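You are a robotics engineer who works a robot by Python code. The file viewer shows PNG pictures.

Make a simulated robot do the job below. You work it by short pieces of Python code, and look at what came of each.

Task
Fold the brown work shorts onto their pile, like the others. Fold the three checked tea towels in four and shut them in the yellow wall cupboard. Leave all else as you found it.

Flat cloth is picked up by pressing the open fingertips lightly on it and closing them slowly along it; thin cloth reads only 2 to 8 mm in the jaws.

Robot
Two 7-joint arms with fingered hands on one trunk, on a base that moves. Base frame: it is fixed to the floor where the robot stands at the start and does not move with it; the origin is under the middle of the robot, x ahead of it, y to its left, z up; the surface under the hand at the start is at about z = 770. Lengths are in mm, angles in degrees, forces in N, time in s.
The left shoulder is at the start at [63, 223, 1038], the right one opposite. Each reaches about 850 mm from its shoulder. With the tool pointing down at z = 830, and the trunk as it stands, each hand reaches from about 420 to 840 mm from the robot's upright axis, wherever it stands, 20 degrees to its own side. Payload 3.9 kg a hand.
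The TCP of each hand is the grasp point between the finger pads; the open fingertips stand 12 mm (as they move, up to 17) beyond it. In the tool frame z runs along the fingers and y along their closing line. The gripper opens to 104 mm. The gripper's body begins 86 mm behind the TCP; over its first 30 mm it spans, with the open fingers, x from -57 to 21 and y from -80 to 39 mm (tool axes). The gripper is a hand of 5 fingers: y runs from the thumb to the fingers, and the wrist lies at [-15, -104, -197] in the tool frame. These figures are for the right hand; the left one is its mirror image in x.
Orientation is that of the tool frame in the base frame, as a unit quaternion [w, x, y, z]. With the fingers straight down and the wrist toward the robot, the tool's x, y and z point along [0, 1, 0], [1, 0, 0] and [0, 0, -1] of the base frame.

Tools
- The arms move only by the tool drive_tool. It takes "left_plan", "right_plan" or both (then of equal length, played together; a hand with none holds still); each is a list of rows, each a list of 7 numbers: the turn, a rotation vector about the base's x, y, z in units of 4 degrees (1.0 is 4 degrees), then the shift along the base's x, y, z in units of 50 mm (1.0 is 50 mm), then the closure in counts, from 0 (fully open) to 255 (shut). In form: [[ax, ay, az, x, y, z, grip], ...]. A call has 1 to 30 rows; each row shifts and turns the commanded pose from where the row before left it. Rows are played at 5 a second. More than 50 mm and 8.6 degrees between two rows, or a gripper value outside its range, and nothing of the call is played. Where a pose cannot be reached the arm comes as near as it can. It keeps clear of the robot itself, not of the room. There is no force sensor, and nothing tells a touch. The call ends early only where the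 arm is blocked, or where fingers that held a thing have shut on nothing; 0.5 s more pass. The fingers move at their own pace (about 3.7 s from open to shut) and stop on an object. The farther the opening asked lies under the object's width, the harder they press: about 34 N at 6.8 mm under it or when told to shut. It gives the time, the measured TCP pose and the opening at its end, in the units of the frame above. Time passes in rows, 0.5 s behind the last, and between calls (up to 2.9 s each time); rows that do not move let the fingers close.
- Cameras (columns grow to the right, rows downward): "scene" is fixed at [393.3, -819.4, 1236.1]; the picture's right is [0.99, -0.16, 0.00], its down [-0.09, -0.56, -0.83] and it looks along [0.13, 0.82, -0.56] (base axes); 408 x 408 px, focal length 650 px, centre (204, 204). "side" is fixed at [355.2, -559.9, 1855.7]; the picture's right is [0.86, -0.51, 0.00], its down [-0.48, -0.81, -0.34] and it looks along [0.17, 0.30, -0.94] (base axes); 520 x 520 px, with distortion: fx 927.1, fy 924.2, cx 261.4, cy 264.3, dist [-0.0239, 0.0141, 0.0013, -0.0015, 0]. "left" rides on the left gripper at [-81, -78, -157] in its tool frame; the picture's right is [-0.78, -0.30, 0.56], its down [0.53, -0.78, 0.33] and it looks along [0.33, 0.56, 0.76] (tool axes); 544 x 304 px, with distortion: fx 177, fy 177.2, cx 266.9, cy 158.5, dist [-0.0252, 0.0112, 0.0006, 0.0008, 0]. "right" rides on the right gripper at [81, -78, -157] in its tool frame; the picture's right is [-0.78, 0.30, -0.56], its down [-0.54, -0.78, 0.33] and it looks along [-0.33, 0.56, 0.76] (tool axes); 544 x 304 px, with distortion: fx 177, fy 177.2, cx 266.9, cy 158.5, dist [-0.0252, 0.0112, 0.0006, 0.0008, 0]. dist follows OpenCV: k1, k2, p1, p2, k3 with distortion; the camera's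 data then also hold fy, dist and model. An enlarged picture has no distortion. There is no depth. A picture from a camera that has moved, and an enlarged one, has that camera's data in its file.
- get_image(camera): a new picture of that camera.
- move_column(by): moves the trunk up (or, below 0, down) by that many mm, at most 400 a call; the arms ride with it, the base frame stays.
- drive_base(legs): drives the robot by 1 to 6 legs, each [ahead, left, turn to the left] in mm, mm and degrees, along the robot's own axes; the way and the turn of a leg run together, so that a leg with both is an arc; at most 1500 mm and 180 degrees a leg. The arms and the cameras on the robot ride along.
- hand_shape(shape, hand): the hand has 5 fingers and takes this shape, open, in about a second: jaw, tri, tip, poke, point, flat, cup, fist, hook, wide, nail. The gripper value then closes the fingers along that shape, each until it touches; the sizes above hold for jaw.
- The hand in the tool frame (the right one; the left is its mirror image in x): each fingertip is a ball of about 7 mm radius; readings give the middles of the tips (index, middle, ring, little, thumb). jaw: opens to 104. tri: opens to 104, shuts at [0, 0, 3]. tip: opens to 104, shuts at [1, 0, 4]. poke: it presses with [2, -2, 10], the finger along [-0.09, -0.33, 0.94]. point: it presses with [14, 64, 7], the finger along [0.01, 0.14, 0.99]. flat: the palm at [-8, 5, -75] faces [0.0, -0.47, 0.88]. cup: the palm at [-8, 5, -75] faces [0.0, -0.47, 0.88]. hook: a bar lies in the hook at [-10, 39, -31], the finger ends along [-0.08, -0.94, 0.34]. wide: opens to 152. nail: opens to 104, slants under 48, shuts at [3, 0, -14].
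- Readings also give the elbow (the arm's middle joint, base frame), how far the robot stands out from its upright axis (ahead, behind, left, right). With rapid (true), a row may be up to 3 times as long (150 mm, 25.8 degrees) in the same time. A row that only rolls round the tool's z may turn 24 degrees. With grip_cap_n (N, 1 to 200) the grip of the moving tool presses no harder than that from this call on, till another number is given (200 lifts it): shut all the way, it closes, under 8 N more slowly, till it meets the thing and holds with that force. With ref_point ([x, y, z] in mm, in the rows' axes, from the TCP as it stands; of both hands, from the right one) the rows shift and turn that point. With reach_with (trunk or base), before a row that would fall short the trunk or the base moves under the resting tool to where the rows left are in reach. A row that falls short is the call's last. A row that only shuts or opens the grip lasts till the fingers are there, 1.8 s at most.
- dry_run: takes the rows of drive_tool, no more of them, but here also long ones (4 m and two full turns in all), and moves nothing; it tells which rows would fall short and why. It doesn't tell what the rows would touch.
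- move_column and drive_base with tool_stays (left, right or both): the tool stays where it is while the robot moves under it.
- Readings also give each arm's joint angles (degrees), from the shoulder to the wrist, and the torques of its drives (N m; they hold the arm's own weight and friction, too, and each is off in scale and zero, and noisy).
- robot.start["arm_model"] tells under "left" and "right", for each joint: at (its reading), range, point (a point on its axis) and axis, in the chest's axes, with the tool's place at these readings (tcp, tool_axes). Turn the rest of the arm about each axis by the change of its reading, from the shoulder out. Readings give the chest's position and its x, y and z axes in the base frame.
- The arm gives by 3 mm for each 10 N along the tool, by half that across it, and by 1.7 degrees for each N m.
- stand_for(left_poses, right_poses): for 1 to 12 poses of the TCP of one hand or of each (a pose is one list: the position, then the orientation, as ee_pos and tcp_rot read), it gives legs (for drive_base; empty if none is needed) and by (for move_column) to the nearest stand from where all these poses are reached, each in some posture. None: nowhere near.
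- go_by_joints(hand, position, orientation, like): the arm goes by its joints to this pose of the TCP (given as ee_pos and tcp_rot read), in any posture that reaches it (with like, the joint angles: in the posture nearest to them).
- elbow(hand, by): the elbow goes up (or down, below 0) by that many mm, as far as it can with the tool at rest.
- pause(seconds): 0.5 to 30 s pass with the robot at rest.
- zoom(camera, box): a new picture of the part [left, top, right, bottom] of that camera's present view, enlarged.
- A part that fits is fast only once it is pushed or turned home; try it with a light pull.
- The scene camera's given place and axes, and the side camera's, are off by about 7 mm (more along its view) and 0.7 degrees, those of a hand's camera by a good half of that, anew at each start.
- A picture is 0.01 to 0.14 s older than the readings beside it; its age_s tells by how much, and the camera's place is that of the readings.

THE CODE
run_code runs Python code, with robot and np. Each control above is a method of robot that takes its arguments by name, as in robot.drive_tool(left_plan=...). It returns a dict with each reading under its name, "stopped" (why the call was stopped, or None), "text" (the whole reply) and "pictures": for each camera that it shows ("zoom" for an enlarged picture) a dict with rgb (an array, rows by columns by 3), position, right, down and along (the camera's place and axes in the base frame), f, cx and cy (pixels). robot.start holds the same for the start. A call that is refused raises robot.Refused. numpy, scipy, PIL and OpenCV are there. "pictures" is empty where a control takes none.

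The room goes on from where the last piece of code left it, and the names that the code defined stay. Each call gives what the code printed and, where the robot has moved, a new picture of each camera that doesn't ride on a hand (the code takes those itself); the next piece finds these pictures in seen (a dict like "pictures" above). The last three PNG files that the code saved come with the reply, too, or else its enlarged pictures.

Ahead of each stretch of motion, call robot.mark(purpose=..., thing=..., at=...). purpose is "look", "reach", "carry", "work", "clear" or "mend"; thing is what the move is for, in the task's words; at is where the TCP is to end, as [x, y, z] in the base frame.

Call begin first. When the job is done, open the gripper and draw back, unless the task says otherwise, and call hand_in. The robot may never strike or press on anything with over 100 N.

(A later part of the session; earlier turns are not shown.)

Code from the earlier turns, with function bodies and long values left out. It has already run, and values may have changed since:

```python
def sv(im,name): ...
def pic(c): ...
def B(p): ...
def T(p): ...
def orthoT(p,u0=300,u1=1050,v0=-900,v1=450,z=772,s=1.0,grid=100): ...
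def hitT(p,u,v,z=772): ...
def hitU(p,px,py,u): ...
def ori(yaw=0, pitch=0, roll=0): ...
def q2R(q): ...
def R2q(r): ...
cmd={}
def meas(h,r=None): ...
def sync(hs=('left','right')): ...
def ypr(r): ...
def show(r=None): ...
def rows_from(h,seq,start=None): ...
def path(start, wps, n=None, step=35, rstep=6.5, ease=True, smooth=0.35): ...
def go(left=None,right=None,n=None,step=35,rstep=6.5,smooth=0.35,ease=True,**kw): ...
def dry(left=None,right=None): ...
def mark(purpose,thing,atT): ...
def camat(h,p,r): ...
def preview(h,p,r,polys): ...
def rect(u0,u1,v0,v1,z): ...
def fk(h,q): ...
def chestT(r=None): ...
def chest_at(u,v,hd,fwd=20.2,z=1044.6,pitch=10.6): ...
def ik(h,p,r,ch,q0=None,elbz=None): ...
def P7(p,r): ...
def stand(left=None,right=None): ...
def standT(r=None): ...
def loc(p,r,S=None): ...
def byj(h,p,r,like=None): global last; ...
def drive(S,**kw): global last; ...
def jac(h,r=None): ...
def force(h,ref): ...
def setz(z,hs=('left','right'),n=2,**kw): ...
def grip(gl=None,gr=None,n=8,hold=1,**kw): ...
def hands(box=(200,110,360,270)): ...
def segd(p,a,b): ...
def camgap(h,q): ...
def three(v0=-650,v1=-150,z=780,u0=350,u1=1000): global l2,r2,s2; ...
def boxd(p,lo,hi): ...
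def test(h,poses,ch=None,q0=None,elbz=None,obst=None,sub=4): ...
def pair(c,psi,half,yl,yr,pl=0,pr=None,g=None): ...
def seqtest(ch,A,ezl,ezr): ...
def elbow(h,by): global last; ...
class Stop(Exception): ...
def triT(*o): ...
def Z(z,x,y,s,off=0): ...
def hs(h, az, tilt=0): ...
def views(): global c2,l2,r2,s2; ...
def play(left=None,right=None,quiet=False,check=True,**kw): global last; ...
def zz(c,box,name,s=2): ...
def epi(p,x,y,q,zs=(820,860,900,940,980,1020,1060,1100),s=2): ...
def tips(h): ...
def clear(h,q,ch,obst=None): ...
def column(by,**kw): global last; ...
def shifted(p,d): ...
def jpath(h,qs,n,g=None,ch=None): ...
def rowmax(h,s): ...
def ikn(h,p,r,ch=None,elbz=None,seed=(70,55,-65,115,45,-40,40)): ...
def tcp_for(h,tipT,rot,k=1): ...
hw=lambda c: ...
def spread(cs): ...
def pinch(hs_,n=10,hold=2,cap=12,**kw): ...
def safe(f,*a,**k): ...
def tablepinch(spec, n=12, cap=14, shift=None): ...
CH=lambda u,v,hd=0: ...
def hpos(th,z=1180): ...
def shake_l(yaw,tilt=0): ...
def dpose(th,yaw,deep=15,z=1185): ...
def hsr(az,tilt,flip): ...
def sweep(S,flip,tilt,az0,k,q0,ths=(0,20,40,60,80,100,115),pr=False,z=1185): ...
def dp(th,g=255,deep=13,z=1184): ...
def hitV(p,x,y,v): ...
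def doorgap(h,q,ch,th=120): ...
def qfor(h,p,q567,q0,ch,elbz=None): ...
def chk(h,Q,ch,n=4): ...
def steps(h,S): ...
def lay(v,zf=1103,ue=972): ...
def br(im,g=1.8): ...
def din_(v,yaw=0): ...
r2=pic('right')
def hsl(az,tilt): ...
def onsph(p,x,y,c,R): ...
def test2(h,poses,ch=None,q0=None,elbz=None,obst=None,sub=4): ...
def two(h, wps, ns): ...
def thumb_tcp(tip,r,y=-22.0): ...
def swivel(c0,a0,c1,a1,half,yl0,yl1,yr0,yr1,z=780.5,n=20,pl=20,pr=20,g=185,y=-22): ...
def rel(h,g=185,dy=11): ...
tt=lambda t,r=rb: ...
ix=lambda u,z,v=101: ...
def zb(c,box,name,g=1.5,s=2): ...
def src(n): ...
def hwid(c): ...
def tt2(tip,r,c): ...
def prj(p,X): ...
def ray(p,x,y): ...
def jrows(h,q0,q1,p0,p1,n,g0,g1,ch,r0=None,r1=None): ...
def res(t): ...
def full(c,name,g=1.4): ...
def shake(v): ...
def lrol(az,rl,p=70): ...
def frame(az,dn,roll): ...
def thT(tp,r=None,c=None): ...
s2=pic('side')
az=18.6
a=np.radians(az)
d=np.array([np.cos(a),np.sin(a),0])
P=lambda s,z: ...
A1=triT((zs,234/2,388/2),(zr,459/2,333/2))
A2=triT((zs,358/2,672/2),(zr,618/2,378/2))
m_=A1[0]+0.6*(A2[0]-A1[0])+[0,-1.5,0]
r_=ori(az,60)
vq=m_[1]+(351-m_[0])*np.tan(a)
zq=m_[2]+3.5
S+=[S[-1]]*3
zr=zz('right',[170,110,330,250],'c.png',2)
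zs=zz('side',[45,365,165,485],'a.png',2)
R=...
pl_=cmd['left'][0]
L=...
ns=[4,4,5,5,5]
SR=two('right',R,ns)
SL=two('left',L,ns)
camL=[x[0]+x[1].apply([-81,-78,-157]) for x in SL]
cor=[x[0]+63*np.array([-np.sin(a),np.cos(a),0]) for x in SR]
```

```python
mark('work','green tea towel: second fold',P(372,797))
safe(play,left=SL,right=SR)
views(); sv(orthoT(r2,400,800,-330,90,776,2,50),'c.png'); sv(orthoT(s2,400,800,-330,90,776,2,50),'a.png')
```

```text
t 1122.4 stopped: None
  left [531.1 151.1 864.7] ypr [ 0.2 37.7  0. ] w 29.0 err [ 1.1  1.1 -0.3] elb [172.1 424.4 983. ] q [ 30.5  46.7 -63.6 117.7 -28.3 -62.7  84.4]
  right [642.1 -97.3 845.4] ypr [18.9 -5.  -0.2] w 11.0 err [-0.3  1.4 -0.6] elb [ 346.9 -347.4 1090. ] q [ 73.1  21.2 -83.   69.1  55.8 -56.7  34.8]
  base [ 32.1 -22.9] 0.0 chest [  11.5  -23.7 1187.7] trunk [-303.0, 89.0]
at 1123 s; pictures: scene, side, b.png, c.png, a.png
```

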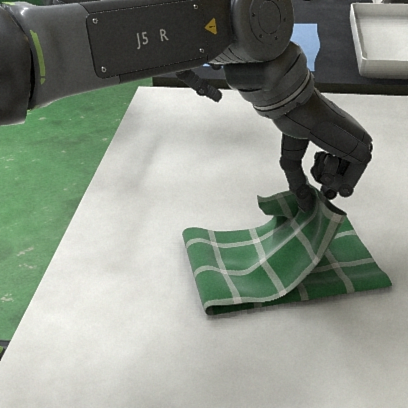

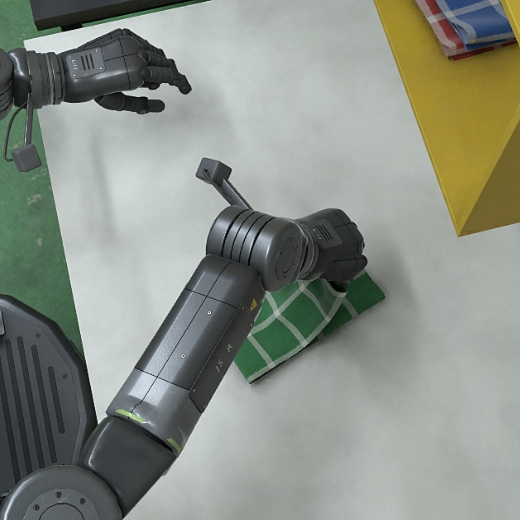

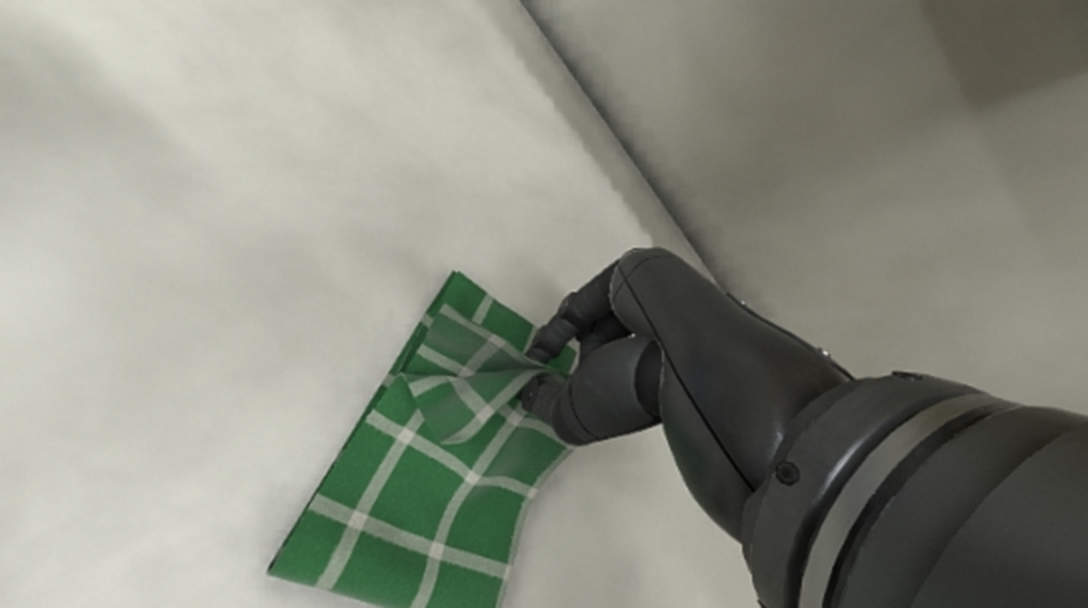

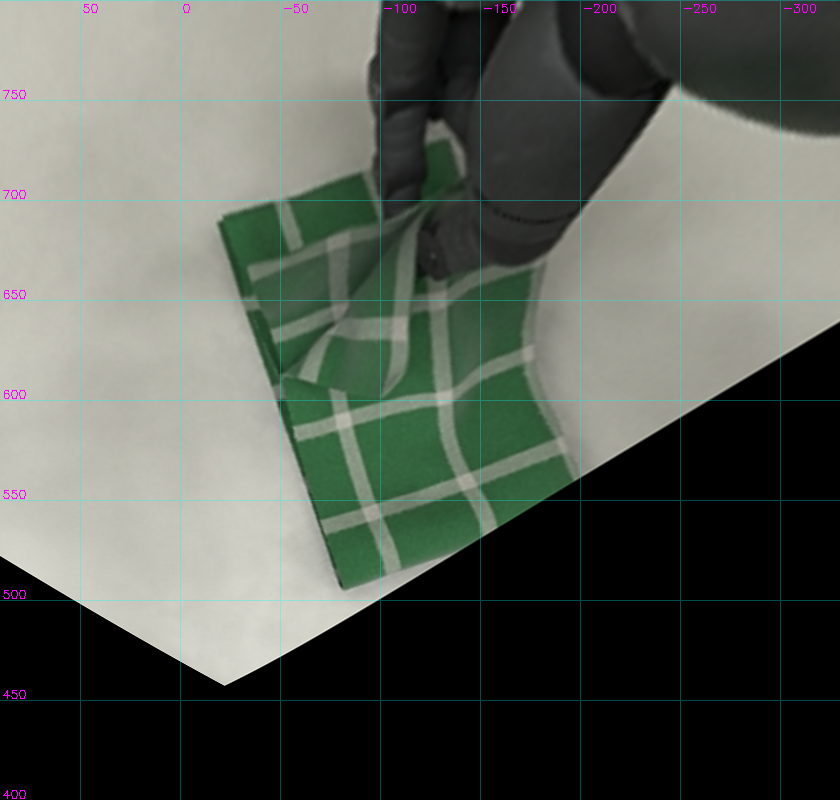

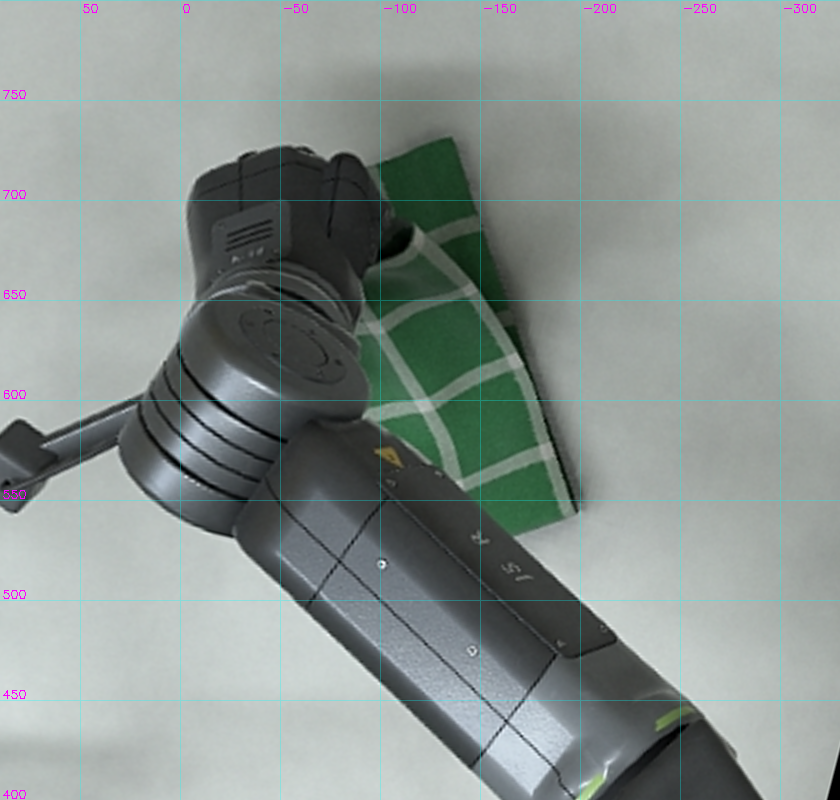

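```python
zc=zz('scene',[230,160,370,300],'a.png',2); zr=zz('right',[180,135,310,235],'c.png',2); zl=zz('left',[300,20,544,200],'b.png',2)
```

```text
at 1123 s; pictures: a.png, c.png, b.png
```

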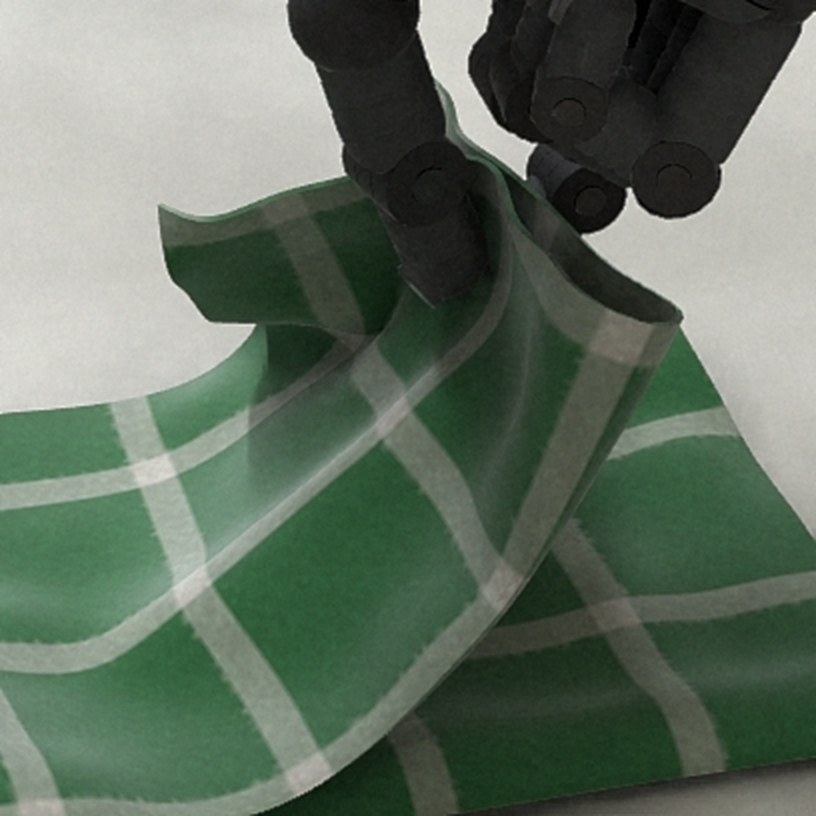

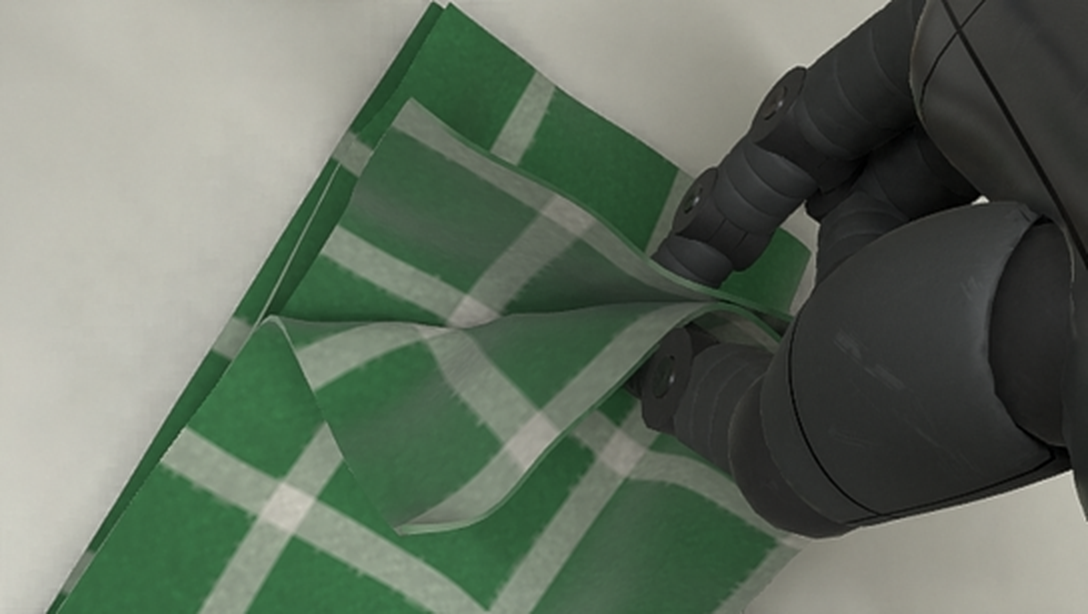

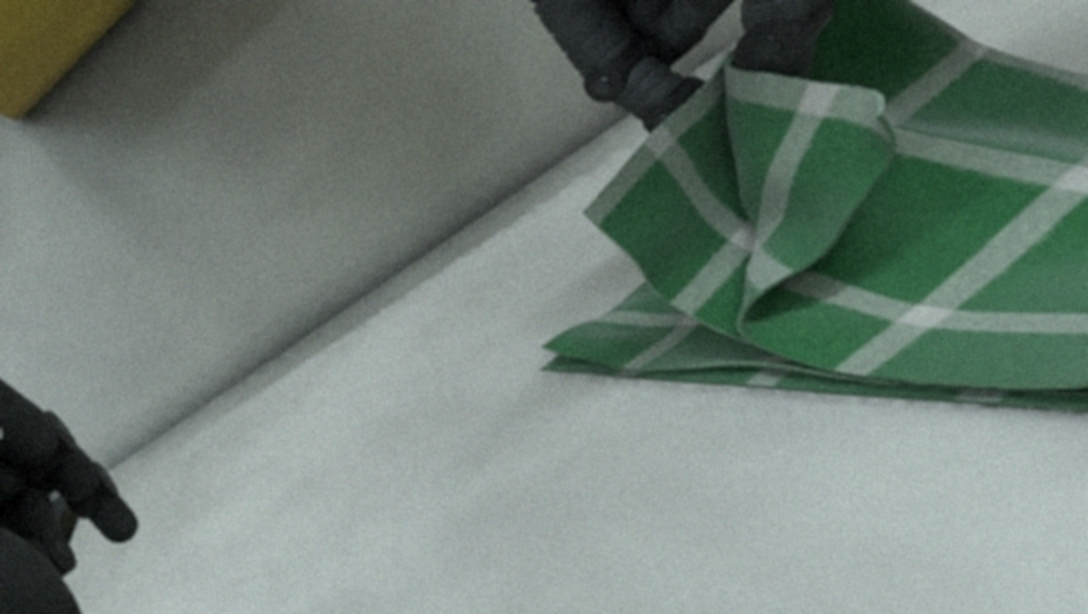

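```python
print('C',triT((zc,162/2,207/2),(zr,398/2,531/2),(zl,880/2,92/2)))
print('H',triT((zr,270/2,318/2),(zl,742/2,330/2)))
print('C2',triT((zr,410/2,98/2),(zl,586/2,213/2)))
print('X',triT((zr,445/2,337/2),(zl,760/2,255/2)))
print('stripe end',triT((zr,540/2,448/2),(zl,822/2,84/2),(zc,280/2,195/2)))
print('far corner',triT((zr,446/2,4/2),(zl,545/2,347/2)))
print(tips('right')); print(tips('left'))
```

```text
C (array([589.4, -87.3, 846.5]), [3.7, 4.0, 4.8])
H (array([607.5, -52.7, 789.9]), [2.2, 2.2])
C2 (array([631.4, -37.7, 849.3]), [2.2, 2.2])
X (array([627.5, -77. , 800.3]), [1.6, 1.6])
stripe end (array([611. , -92.2, 851.4]), [2.5, 4.8, 4.4])
far corner (array([686.5, -23.6, 782.9]), [1.9, 1.9])
[[ 648.5  -91.8  842.5]
 [ 646.  -104.6  903.8]
 [ 651.  -119.8  911.8]
 [ 655.7 -131.3  915.6]
 [ 636.2  -98.1  845.8]]
[[551.6 151.9 874.6]
 [498.3 160.6 898.7]
 [491.8 176.1 904.6]
 [485.9 185.9 908.4]
 [514.9 150.8 848.7]]
at 1123 s; pictures: none, as the robot has not moved
```

```python
R=[(P(356,822),ori(az,-11),255)]
test2('right',R+[(P(372,798),ori(az,-13),255)])
safe(play,right=two('right',R,[4]))
zc=zz('scene',[240,170,400,330],'a.png',2); zr=zz('right',[170,130,320,250],'c.png',2); zl=zz('left',[300,20,544,200],'b.png',2)
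```

```text
r [672. -89. 822.] e 0.0 q [ 73.  10. -81.  45.  65. -56.  20.] elb [ 361. -280. 1088.] cam 107 cup/table [83 96] door 211
   r [687. -84. 798.] e 0.0 q [ 73.  -1. -79.  23.  69. -53.   7.] elb [ 362. -219. 1086.] cam 107 cup/table [75 72] door 207
t 1123.7 stopped: None
  left [531.2 151.6 864.7] ypr [ 0.3 37.7 -0.1] w 29.0 err [ 1.2  1.6 -0.3] elb [172.1 424.4 983. ] q [ 30.5  46.7 -63.6 117.8 -28.3 -62.7  84.4]
  right [672.2 -86.9 822.1] ypr [ 19.  -11.2  -0. ] w 11.0 err [0.5 1.8 0.1] elb [ 361.1 -280.9 1088. ] q [ 73.6   9.3 -81.2  45.   64.5 -56.7  19.8]
  base [ 32.1 -22.9] 0.0 chest [  11.8  -22.9 1187.7] trunk [-303.0, 89.0]
at 1124 s; pictures: scene, side, a.png, c.png, b.png
```

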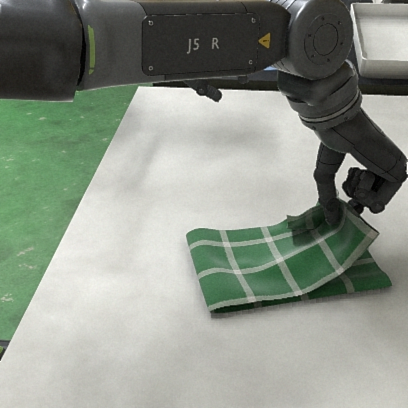

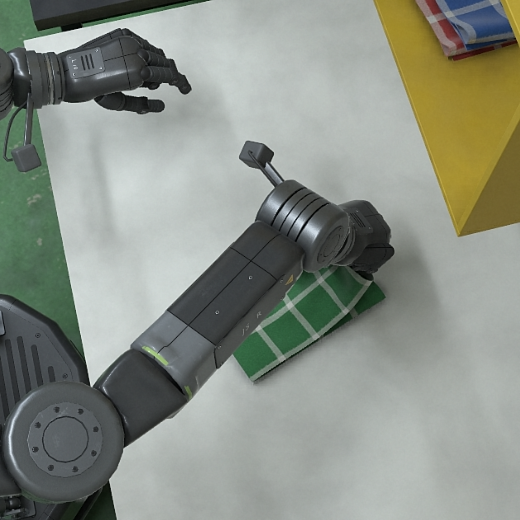

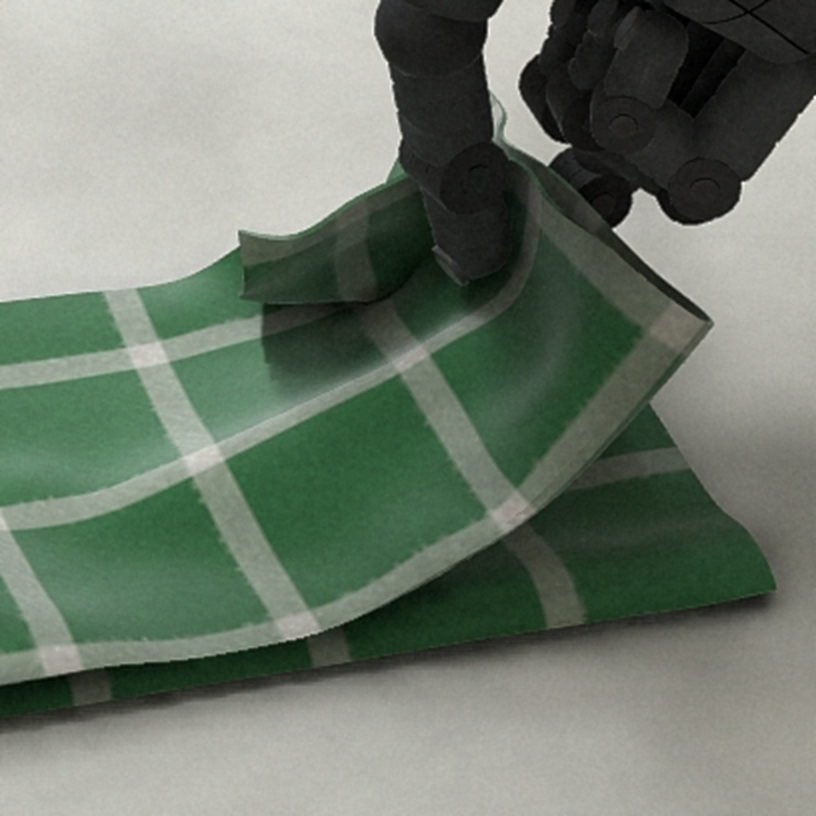

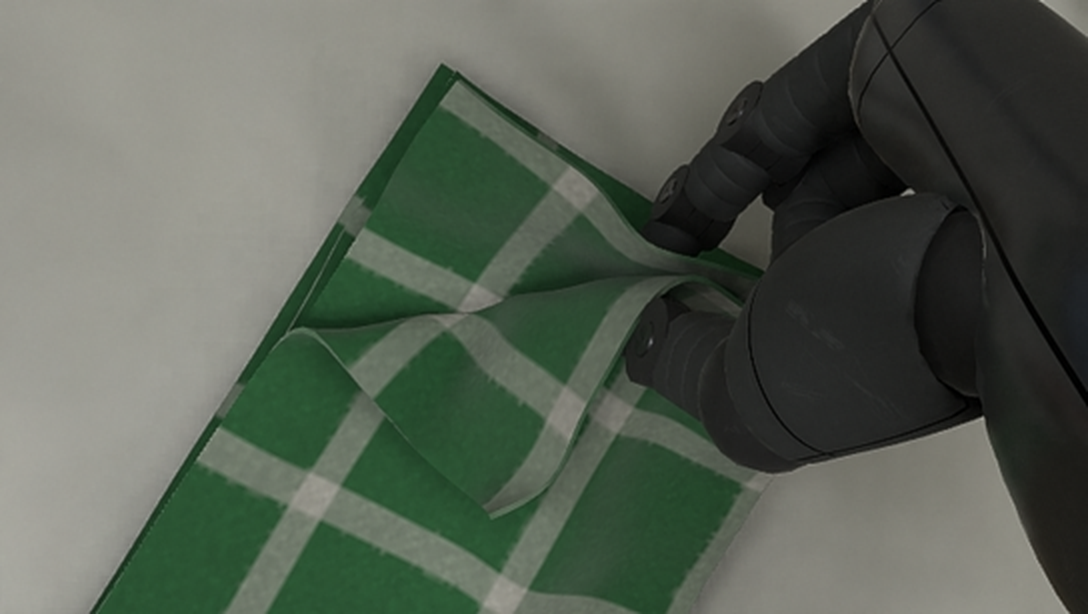

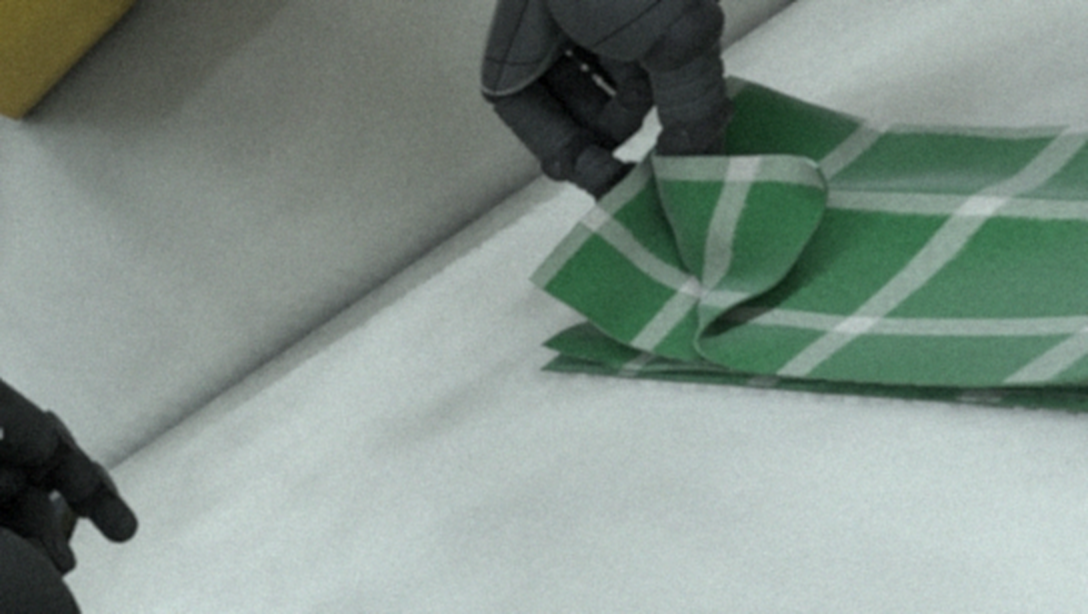

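```python
print('C',triT((zc,239/2,231/2),(zr,493/2,517/2)),triT((zr,493/2,517/2),(zl,826/2,172/2)))
print('H',triT((zr,283/2,340/2),(zl,698/2,352/2)))
print('C2',triT((zr,457/2,82/2),(zl,531/2,279/2)))
print('X',triT((zr,445/2,320/2),(zl,712/2,297/2)))
print('stripe end',triT((zr,577/2,422/2),(zl,745/2,157/2),(zc,358/2,198/2)))
print('edge stripe50',triT((zr,360/2,388/2),(zl,755/2,297/2)))
print('top at stripe100 open edge',triT((zr,205/2,448/2),(zl,790/2,373/2)))
print('cross100',triT((zr,315/2,497/2),(zl,853/2,325/2),(zc,147/2,355/2)))
print(tips('right'))
```

```text
C (array([624. , -90.2, 825.2]), [2.1, 2.1]) (array([621.6, -95.9, 817.5]), [2.9, 2.9])
H (array([619.5, -45.9, 782.1]), [1.1, 1.1])
C2 (array([670.4, -26.3, 823. ]), [1.8, 1.8])
X (array([646.5, -68.1, 784.1]), [2.9, 2.9])
stripe end (array([645.4, -90.1, 831.3]), [3.0, 5.4, 6.4])
edge stripe50 (array([622.4, -66. , 789.4]), [3.8, 3.8])
top at stripe100 open edge (array([595. , -53.7, 774. ]), [1.7, 1.7])
cross100 (array([604.6, -76.5, 776.5]), [1.0, 4.6, 4.7])
[[ 678.3  -81.5  818.4]
 [ 682.1  -92.3  880. ]
 [ 687.9 -107.3  888. ]
 [ 693.  -118.7  891.6]
 [ 666.4  -87.7  823.1]]
at 1124 s; pictures: none, as the robot has not moved
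```

```python
S=two('right',[(P(372,798),ori(az,-13),255)],[4])
p=S[-1][0]
S+=[(p+d*12*min(1,i/4)+[0,0,0.5*i],ori(az,-13+4*i),255-70*min(1,i/4)) for i in range(1,6)]
test2('right',[S[3],S[-1]])
safe(play,right=S)
zc=zz('scene',[248,170,408,330],'a.png',2); zr=zz('right',[170,130,320,250],'c.png',2); zl=zz('left',[300,20,544,200],'b.png',2); print(tips('right')[[0,4]])
```

```text
r [687. -84. 798.] e 0.0 q [ 73.  -1. -79.  23.  69. -53.   7.] elb [ 362. -220. 1086.] cam 107 cup/table [75 72] door 207
   r [698. -80. 800.] e 0.0 q [ 67.  15. -81.  54.  45. -38.  35.] elb [ 344. -308. 1055.] cam 107 cup/table [90 71] door 217
t 1126.3 stopped: None
  left [531.  151.4 864.7] ypr [ 0.2 37.7 -0.1] w 29.0 err [ 1.   1.4 -0.3] elb [172.1 424.4 983. ] q [ 30.5  46.7 -63.6 117.7 -28.4 -62.6  84.5]
  right [698.7 -78.6 800.2] ypr [18.7  6.9 -0.4] w 28.2 err [ 0.5  1.2 -0.3] elb [ 346.3 -309.1 1062. ] q [ 68.5  14.2 -84.8  53.8  46.3 -37.5  36.9]
  base [ 32.1 -22.9] 0.0 chest [  11.5  -23.4 1188.1] trunk [-303.0, 89.0]
[[718.6 -71.4 799.3]
 [678.2 -85.4 795. ]]
at 1126 s; pictures: scene, side, a.png, c.png, b.png
```

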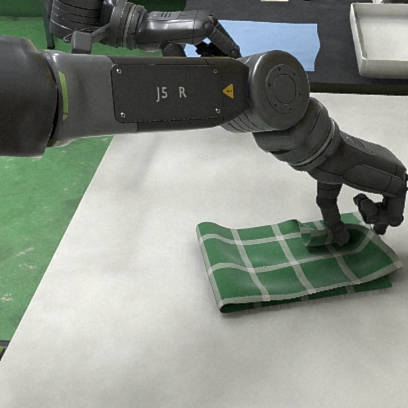

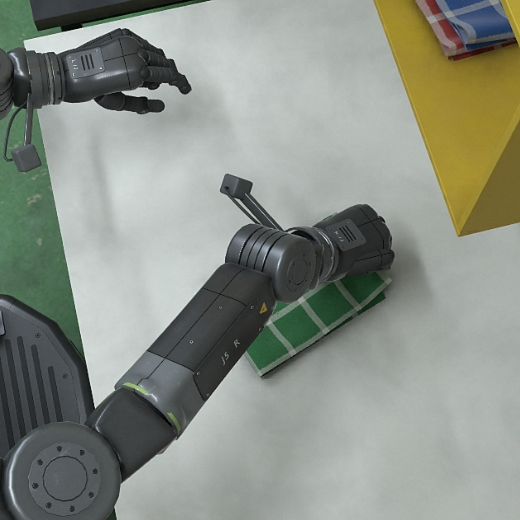

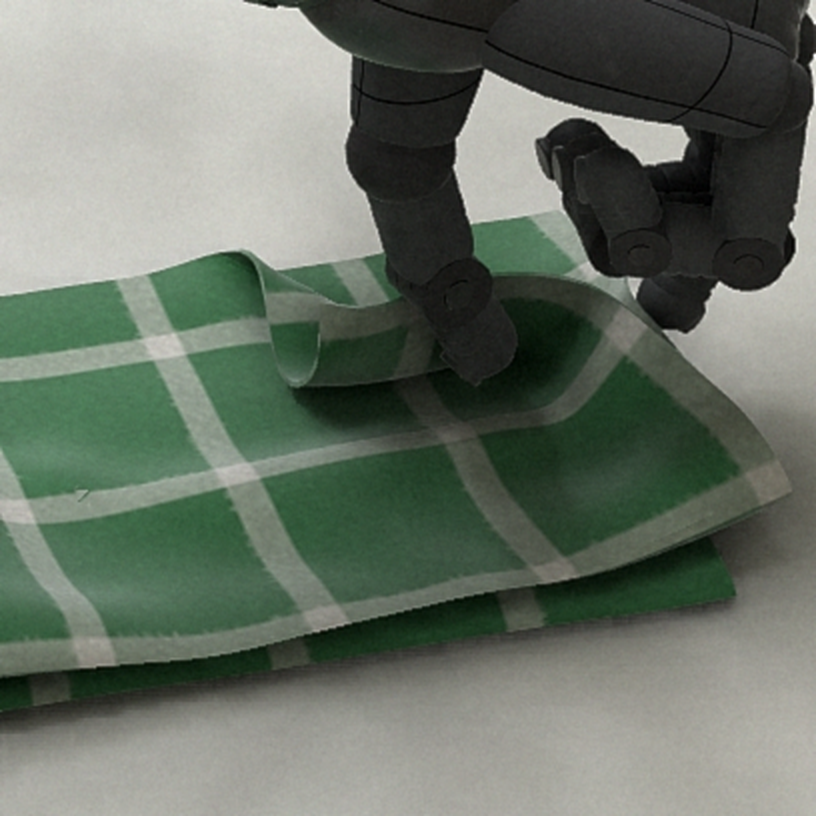

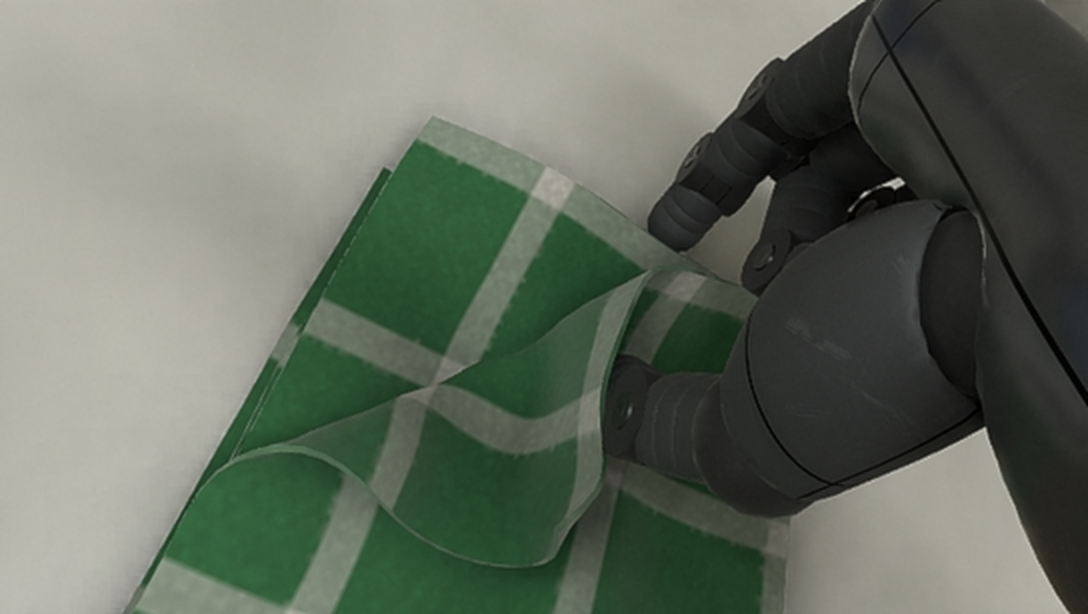

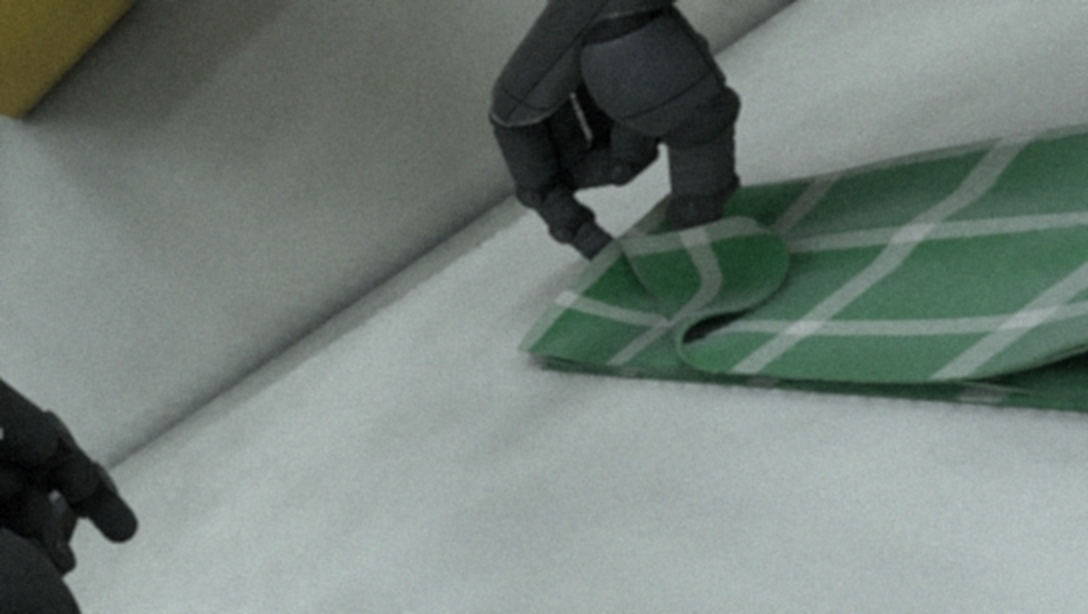

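```python
r2=pic('right'); c2=pic('scene')
sv(orthoT(r2,500,780,-230,50,781,3.5,25),'c.png'); sv(orthoT(c2,500,780,-230,50,781,3.5,25),'a.png')
print('C',triT((zc,320/2,320/2),(zr,560/2,530/2)))
print('lowerC',triT((zr,432/2,117/2),(zl,521/2,348/2)),'bottom corner',triT((zr,386/2,168/2),(zl,545/2,368/2)))
print('stripe end',triT((zr,602/2,418/2),(zl,695/2,229/2)))
print('H',triT((zr,215/2,475/2),(zl,678/2,345/2)))
print('right top corner',hitT(zc,790/2,492/2,790),hitT(zc,790/2,492/2,800),'right bottom',hitT(zc,736/2,596/2,775))
```

```text
C (array([652.6, -87.8, 801.5]), [1.7, 1.7])
lowerC (array([704.2, -18.7, 780.7]), [2.5, 2.5]) bottom corner (array([693.8, -20.6, 769.4]), [2.7, 2.7])
stripe end (array([670.6, -84.7, 802. ]), [2.6, 2.6])
H (array([622.7, -41.9, 787.2]), [1.7, 1.7])
right top corner [ 752.2 -119.9  790. ] [ 748.9 -132.5  800. ] right bottom [ 741.6 -137.   775. ]
at 1126 s; pictures: c.png, a.png
```

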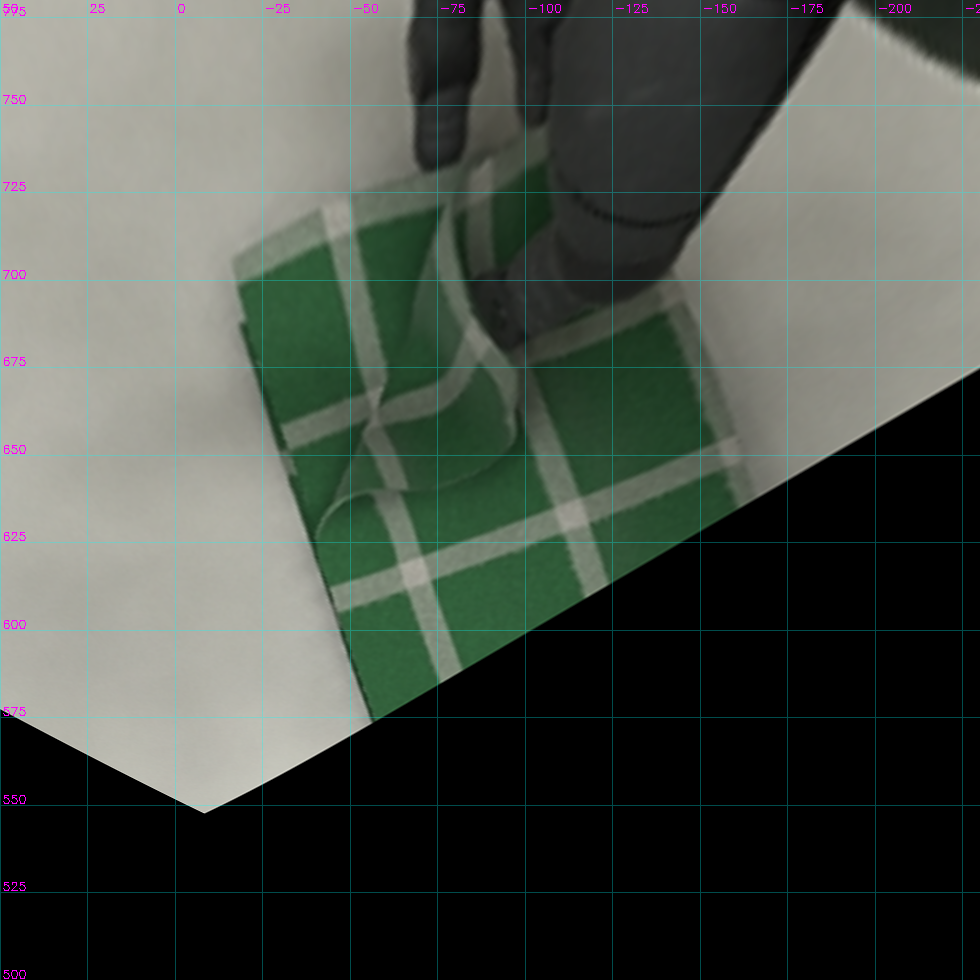

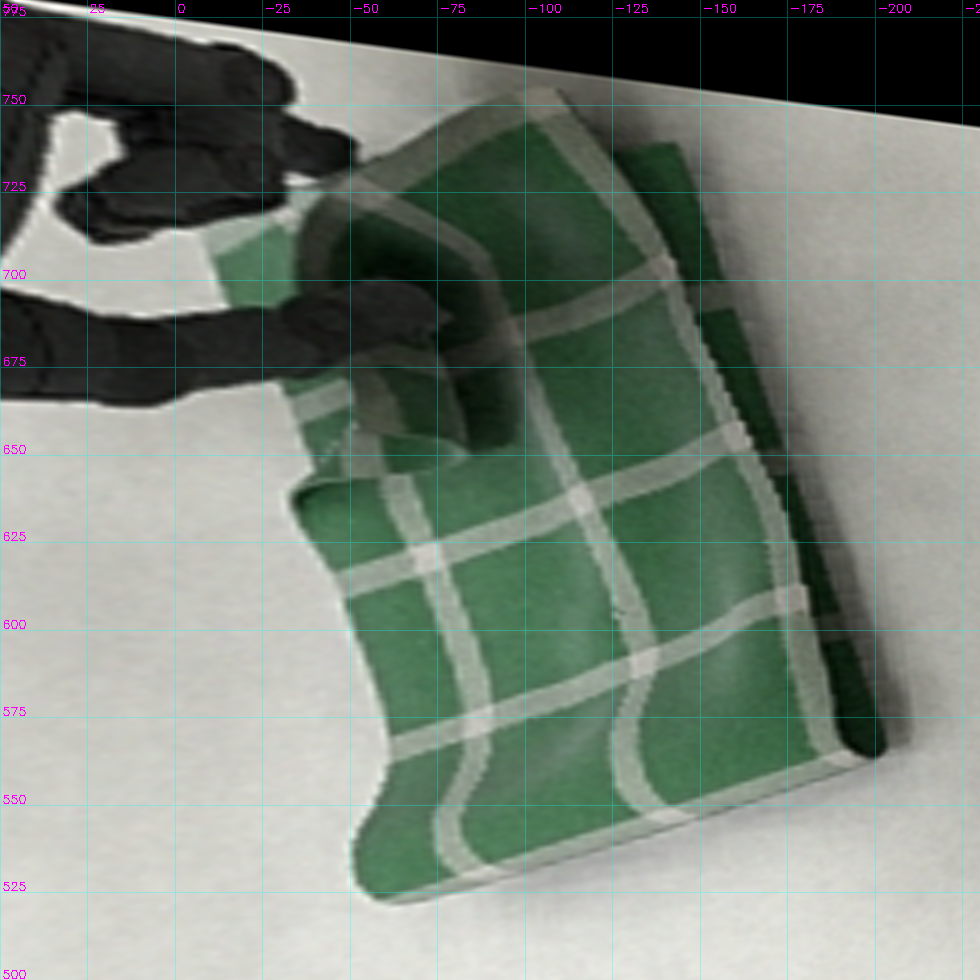

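```python
mark('work','green tea towel: stroke the curled corner flat',(722,-15,800))
W=[((672,-86,793.5),ori(az,13),155),((680,-58,792.5),ori(az,18),150),((697,-28,792),ori(az,20),150),((703,-20,812),ori(az,20),160)]
W=[(tt2(np.array(t,float),r,c),r,c) for t,r,c in W]
test2('right',W)
S=two('right',W,[3,4,4,3]); print(steps('right',S))
```

```text
   r [697. -78. 803.] e 0.0 q [ 65.  18. -83.  60.  34. -34.  46.] elb [ 337. -325. 1049.] cam 107 cup/table [144  70] door 248
   r [705. -50. 804.] e 0.0 q [ 63.  14. -80.  58.  23. -32.  52.] elb [ 334. -306. 1035.] cam 107 cup/table [156  68] door 249
   r [721. -20. 804.] e 0.0 q [ 63.   7. -80.  49.  21. -28.  53.] elb [ 340. -268. 1035.] cam 107 cup/table [154  66] door 227
   r [725. -12. 824.] e 0.0 q [ 65.   7. -80.  50.  23. -30.  52.] elb [ 345. -265. 1045.] cam 107 cup/table [135  71] door 208
(np.float64(1.8), np.float64(10.9))
at 1126 s; pictures: none, as the robot has not moved
```

```python
safe(play,right=two('right',W[:3],[3,4,4]))
zc=zz('scene',[248,160,408,320],'a.png',2); zr=zz('right',[170,130,350,280],'c.png',2); zl=zz('left',[300,20,544,200],'b.png',2); print(tips('right')[[0,4]])
```

```text
t 1129.2 stopped: None
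  left [531.1 151.4 864.7] ypr [ 0.2 37.7 -0.1] w 29.0 err [ 1.1  1.4 -0.3] elb [172.1 424.4 984. ] q [ 30.4  46.7 -63.7 117.6 -28.4 -62.6  84.5]
  right [721.1 -18.2 804.2] ypr [18.7 19.8  0.1] w 42.0 err [-0.   1.6 -0.3] elb [ 341. -269. 1037.] q [ 63.8   7.2 -80.8  48.6  21.  -28.6  54.2]
  base [ 32.1 -22.9] 0.0 chest [  11.4  -23.2 1188.6] trunk [-303.0, 89.0]
[[747.   -9.6 810. ]
 [696.9 -26.5 790.9]]
at 1129 s; pictures: scene, side, a.png, c.png, b.png
```

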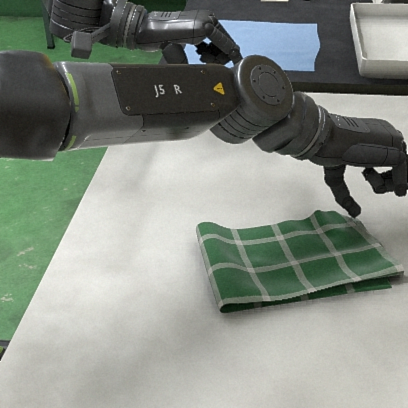

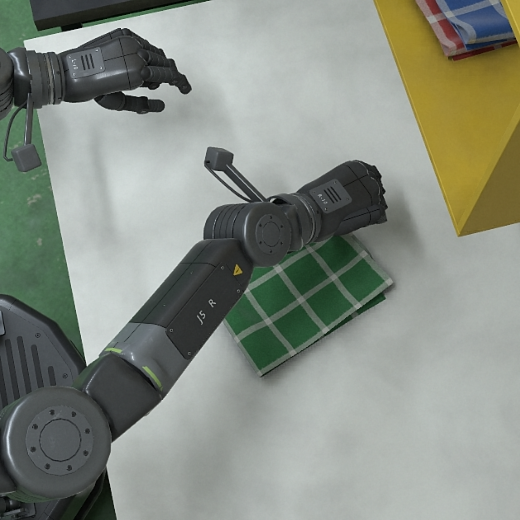

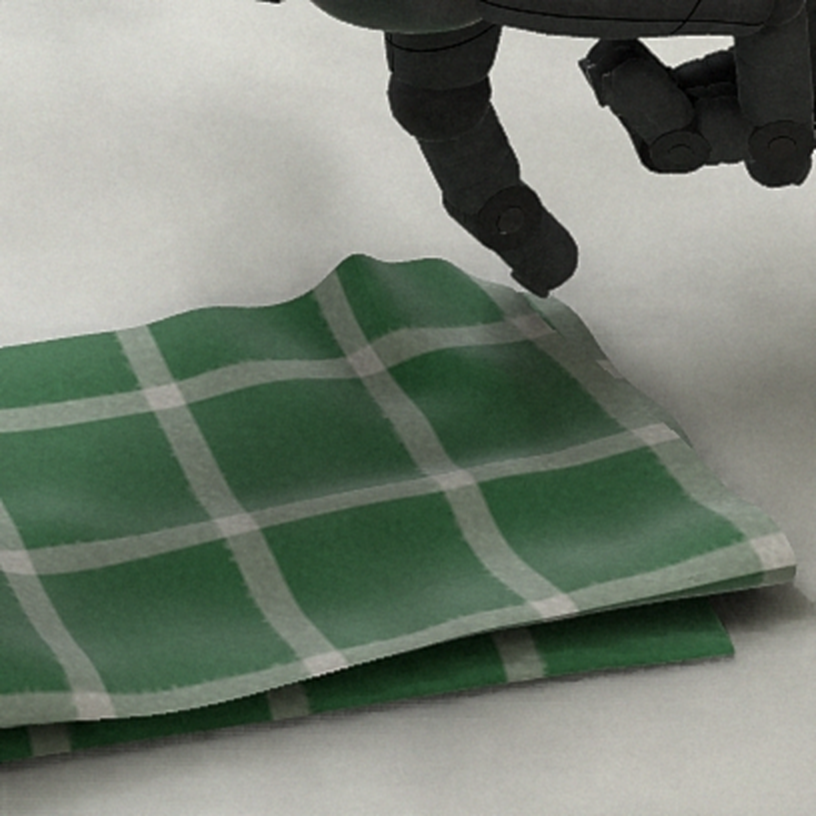

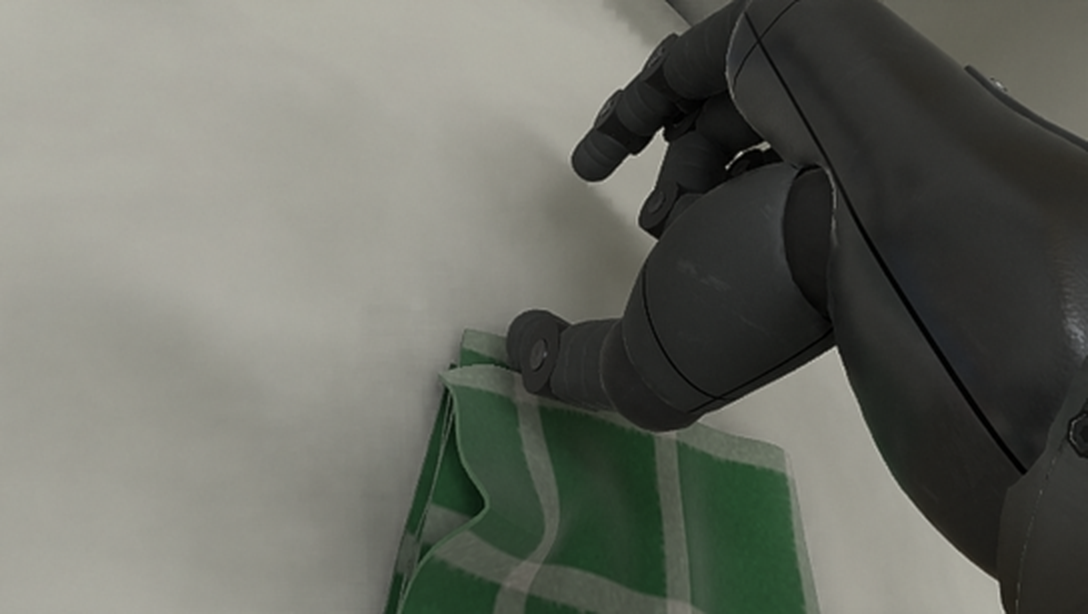

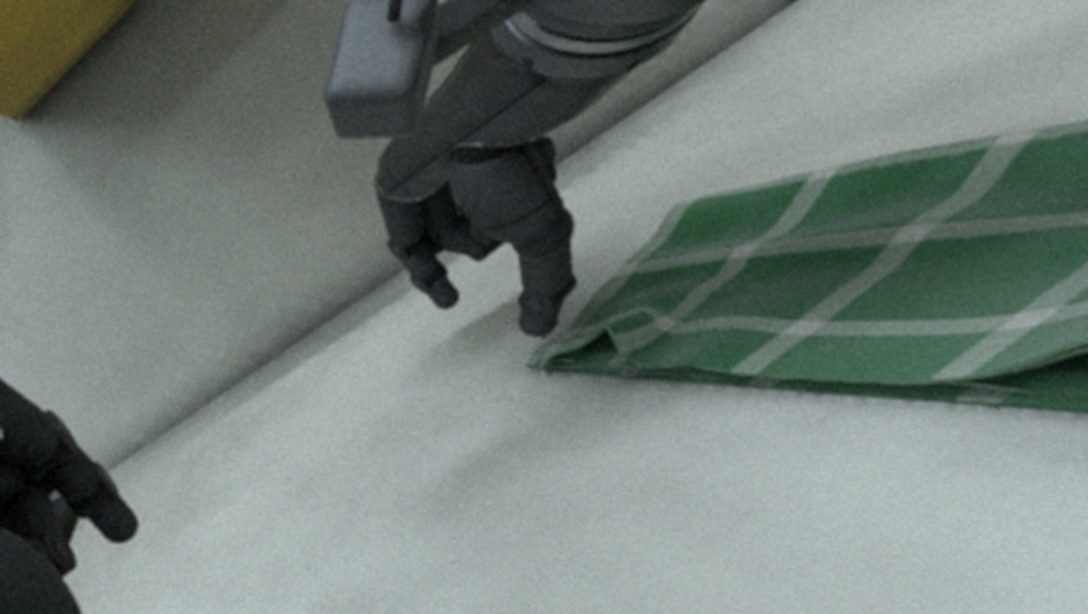

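```python
mark('reach','green tea towel: press near the fold',(608,-114,790))
r1=ori(az,20); t0=np.array([588,-121,779.5])
W=[(cmd['right'][0]+[-3,-3,30],r1,165),(thumb_tcp(t0+[10,4,50],r1),r1,185)]
safe(go,right=W,n=7)
views(); sv(orthoT(r2,480,800,-260,60,780,3,50),'c.png'); sv(orthoT(s2,480,800,-260,60,780,3,50),'a.png'); zc=zz('scene',[180,170,408,350],'b.png',2)
```

```text
t 1130.9 stopped: None
  left [530.9 150.6 865.2] ypr [ 0.2 37.8 -0. ] w 29.0 err [0.9 0.6 0.2] elb [173.  424.6 983. ] q [ 30.6  46.7 -63.6 117.7 -28.3 -62.6  84.4]
  right [ 616.2 -109.9  840.4] ypr [18.8 20.   0.1] w 26.8 err [-0.5  0.8  0.6] elb [ 286.4 -419.  1037. ] q [ 58.6  34.9 -79.   93.   14.1 -43.9  62.6]
  base [ 32.1 -22.9] 0.0 chest [  10.8  -24.4 1187.6] trunk [-303.0, 89.0]
at 1131 s; pictures: scene, side, c.png, a.png, b.png
```

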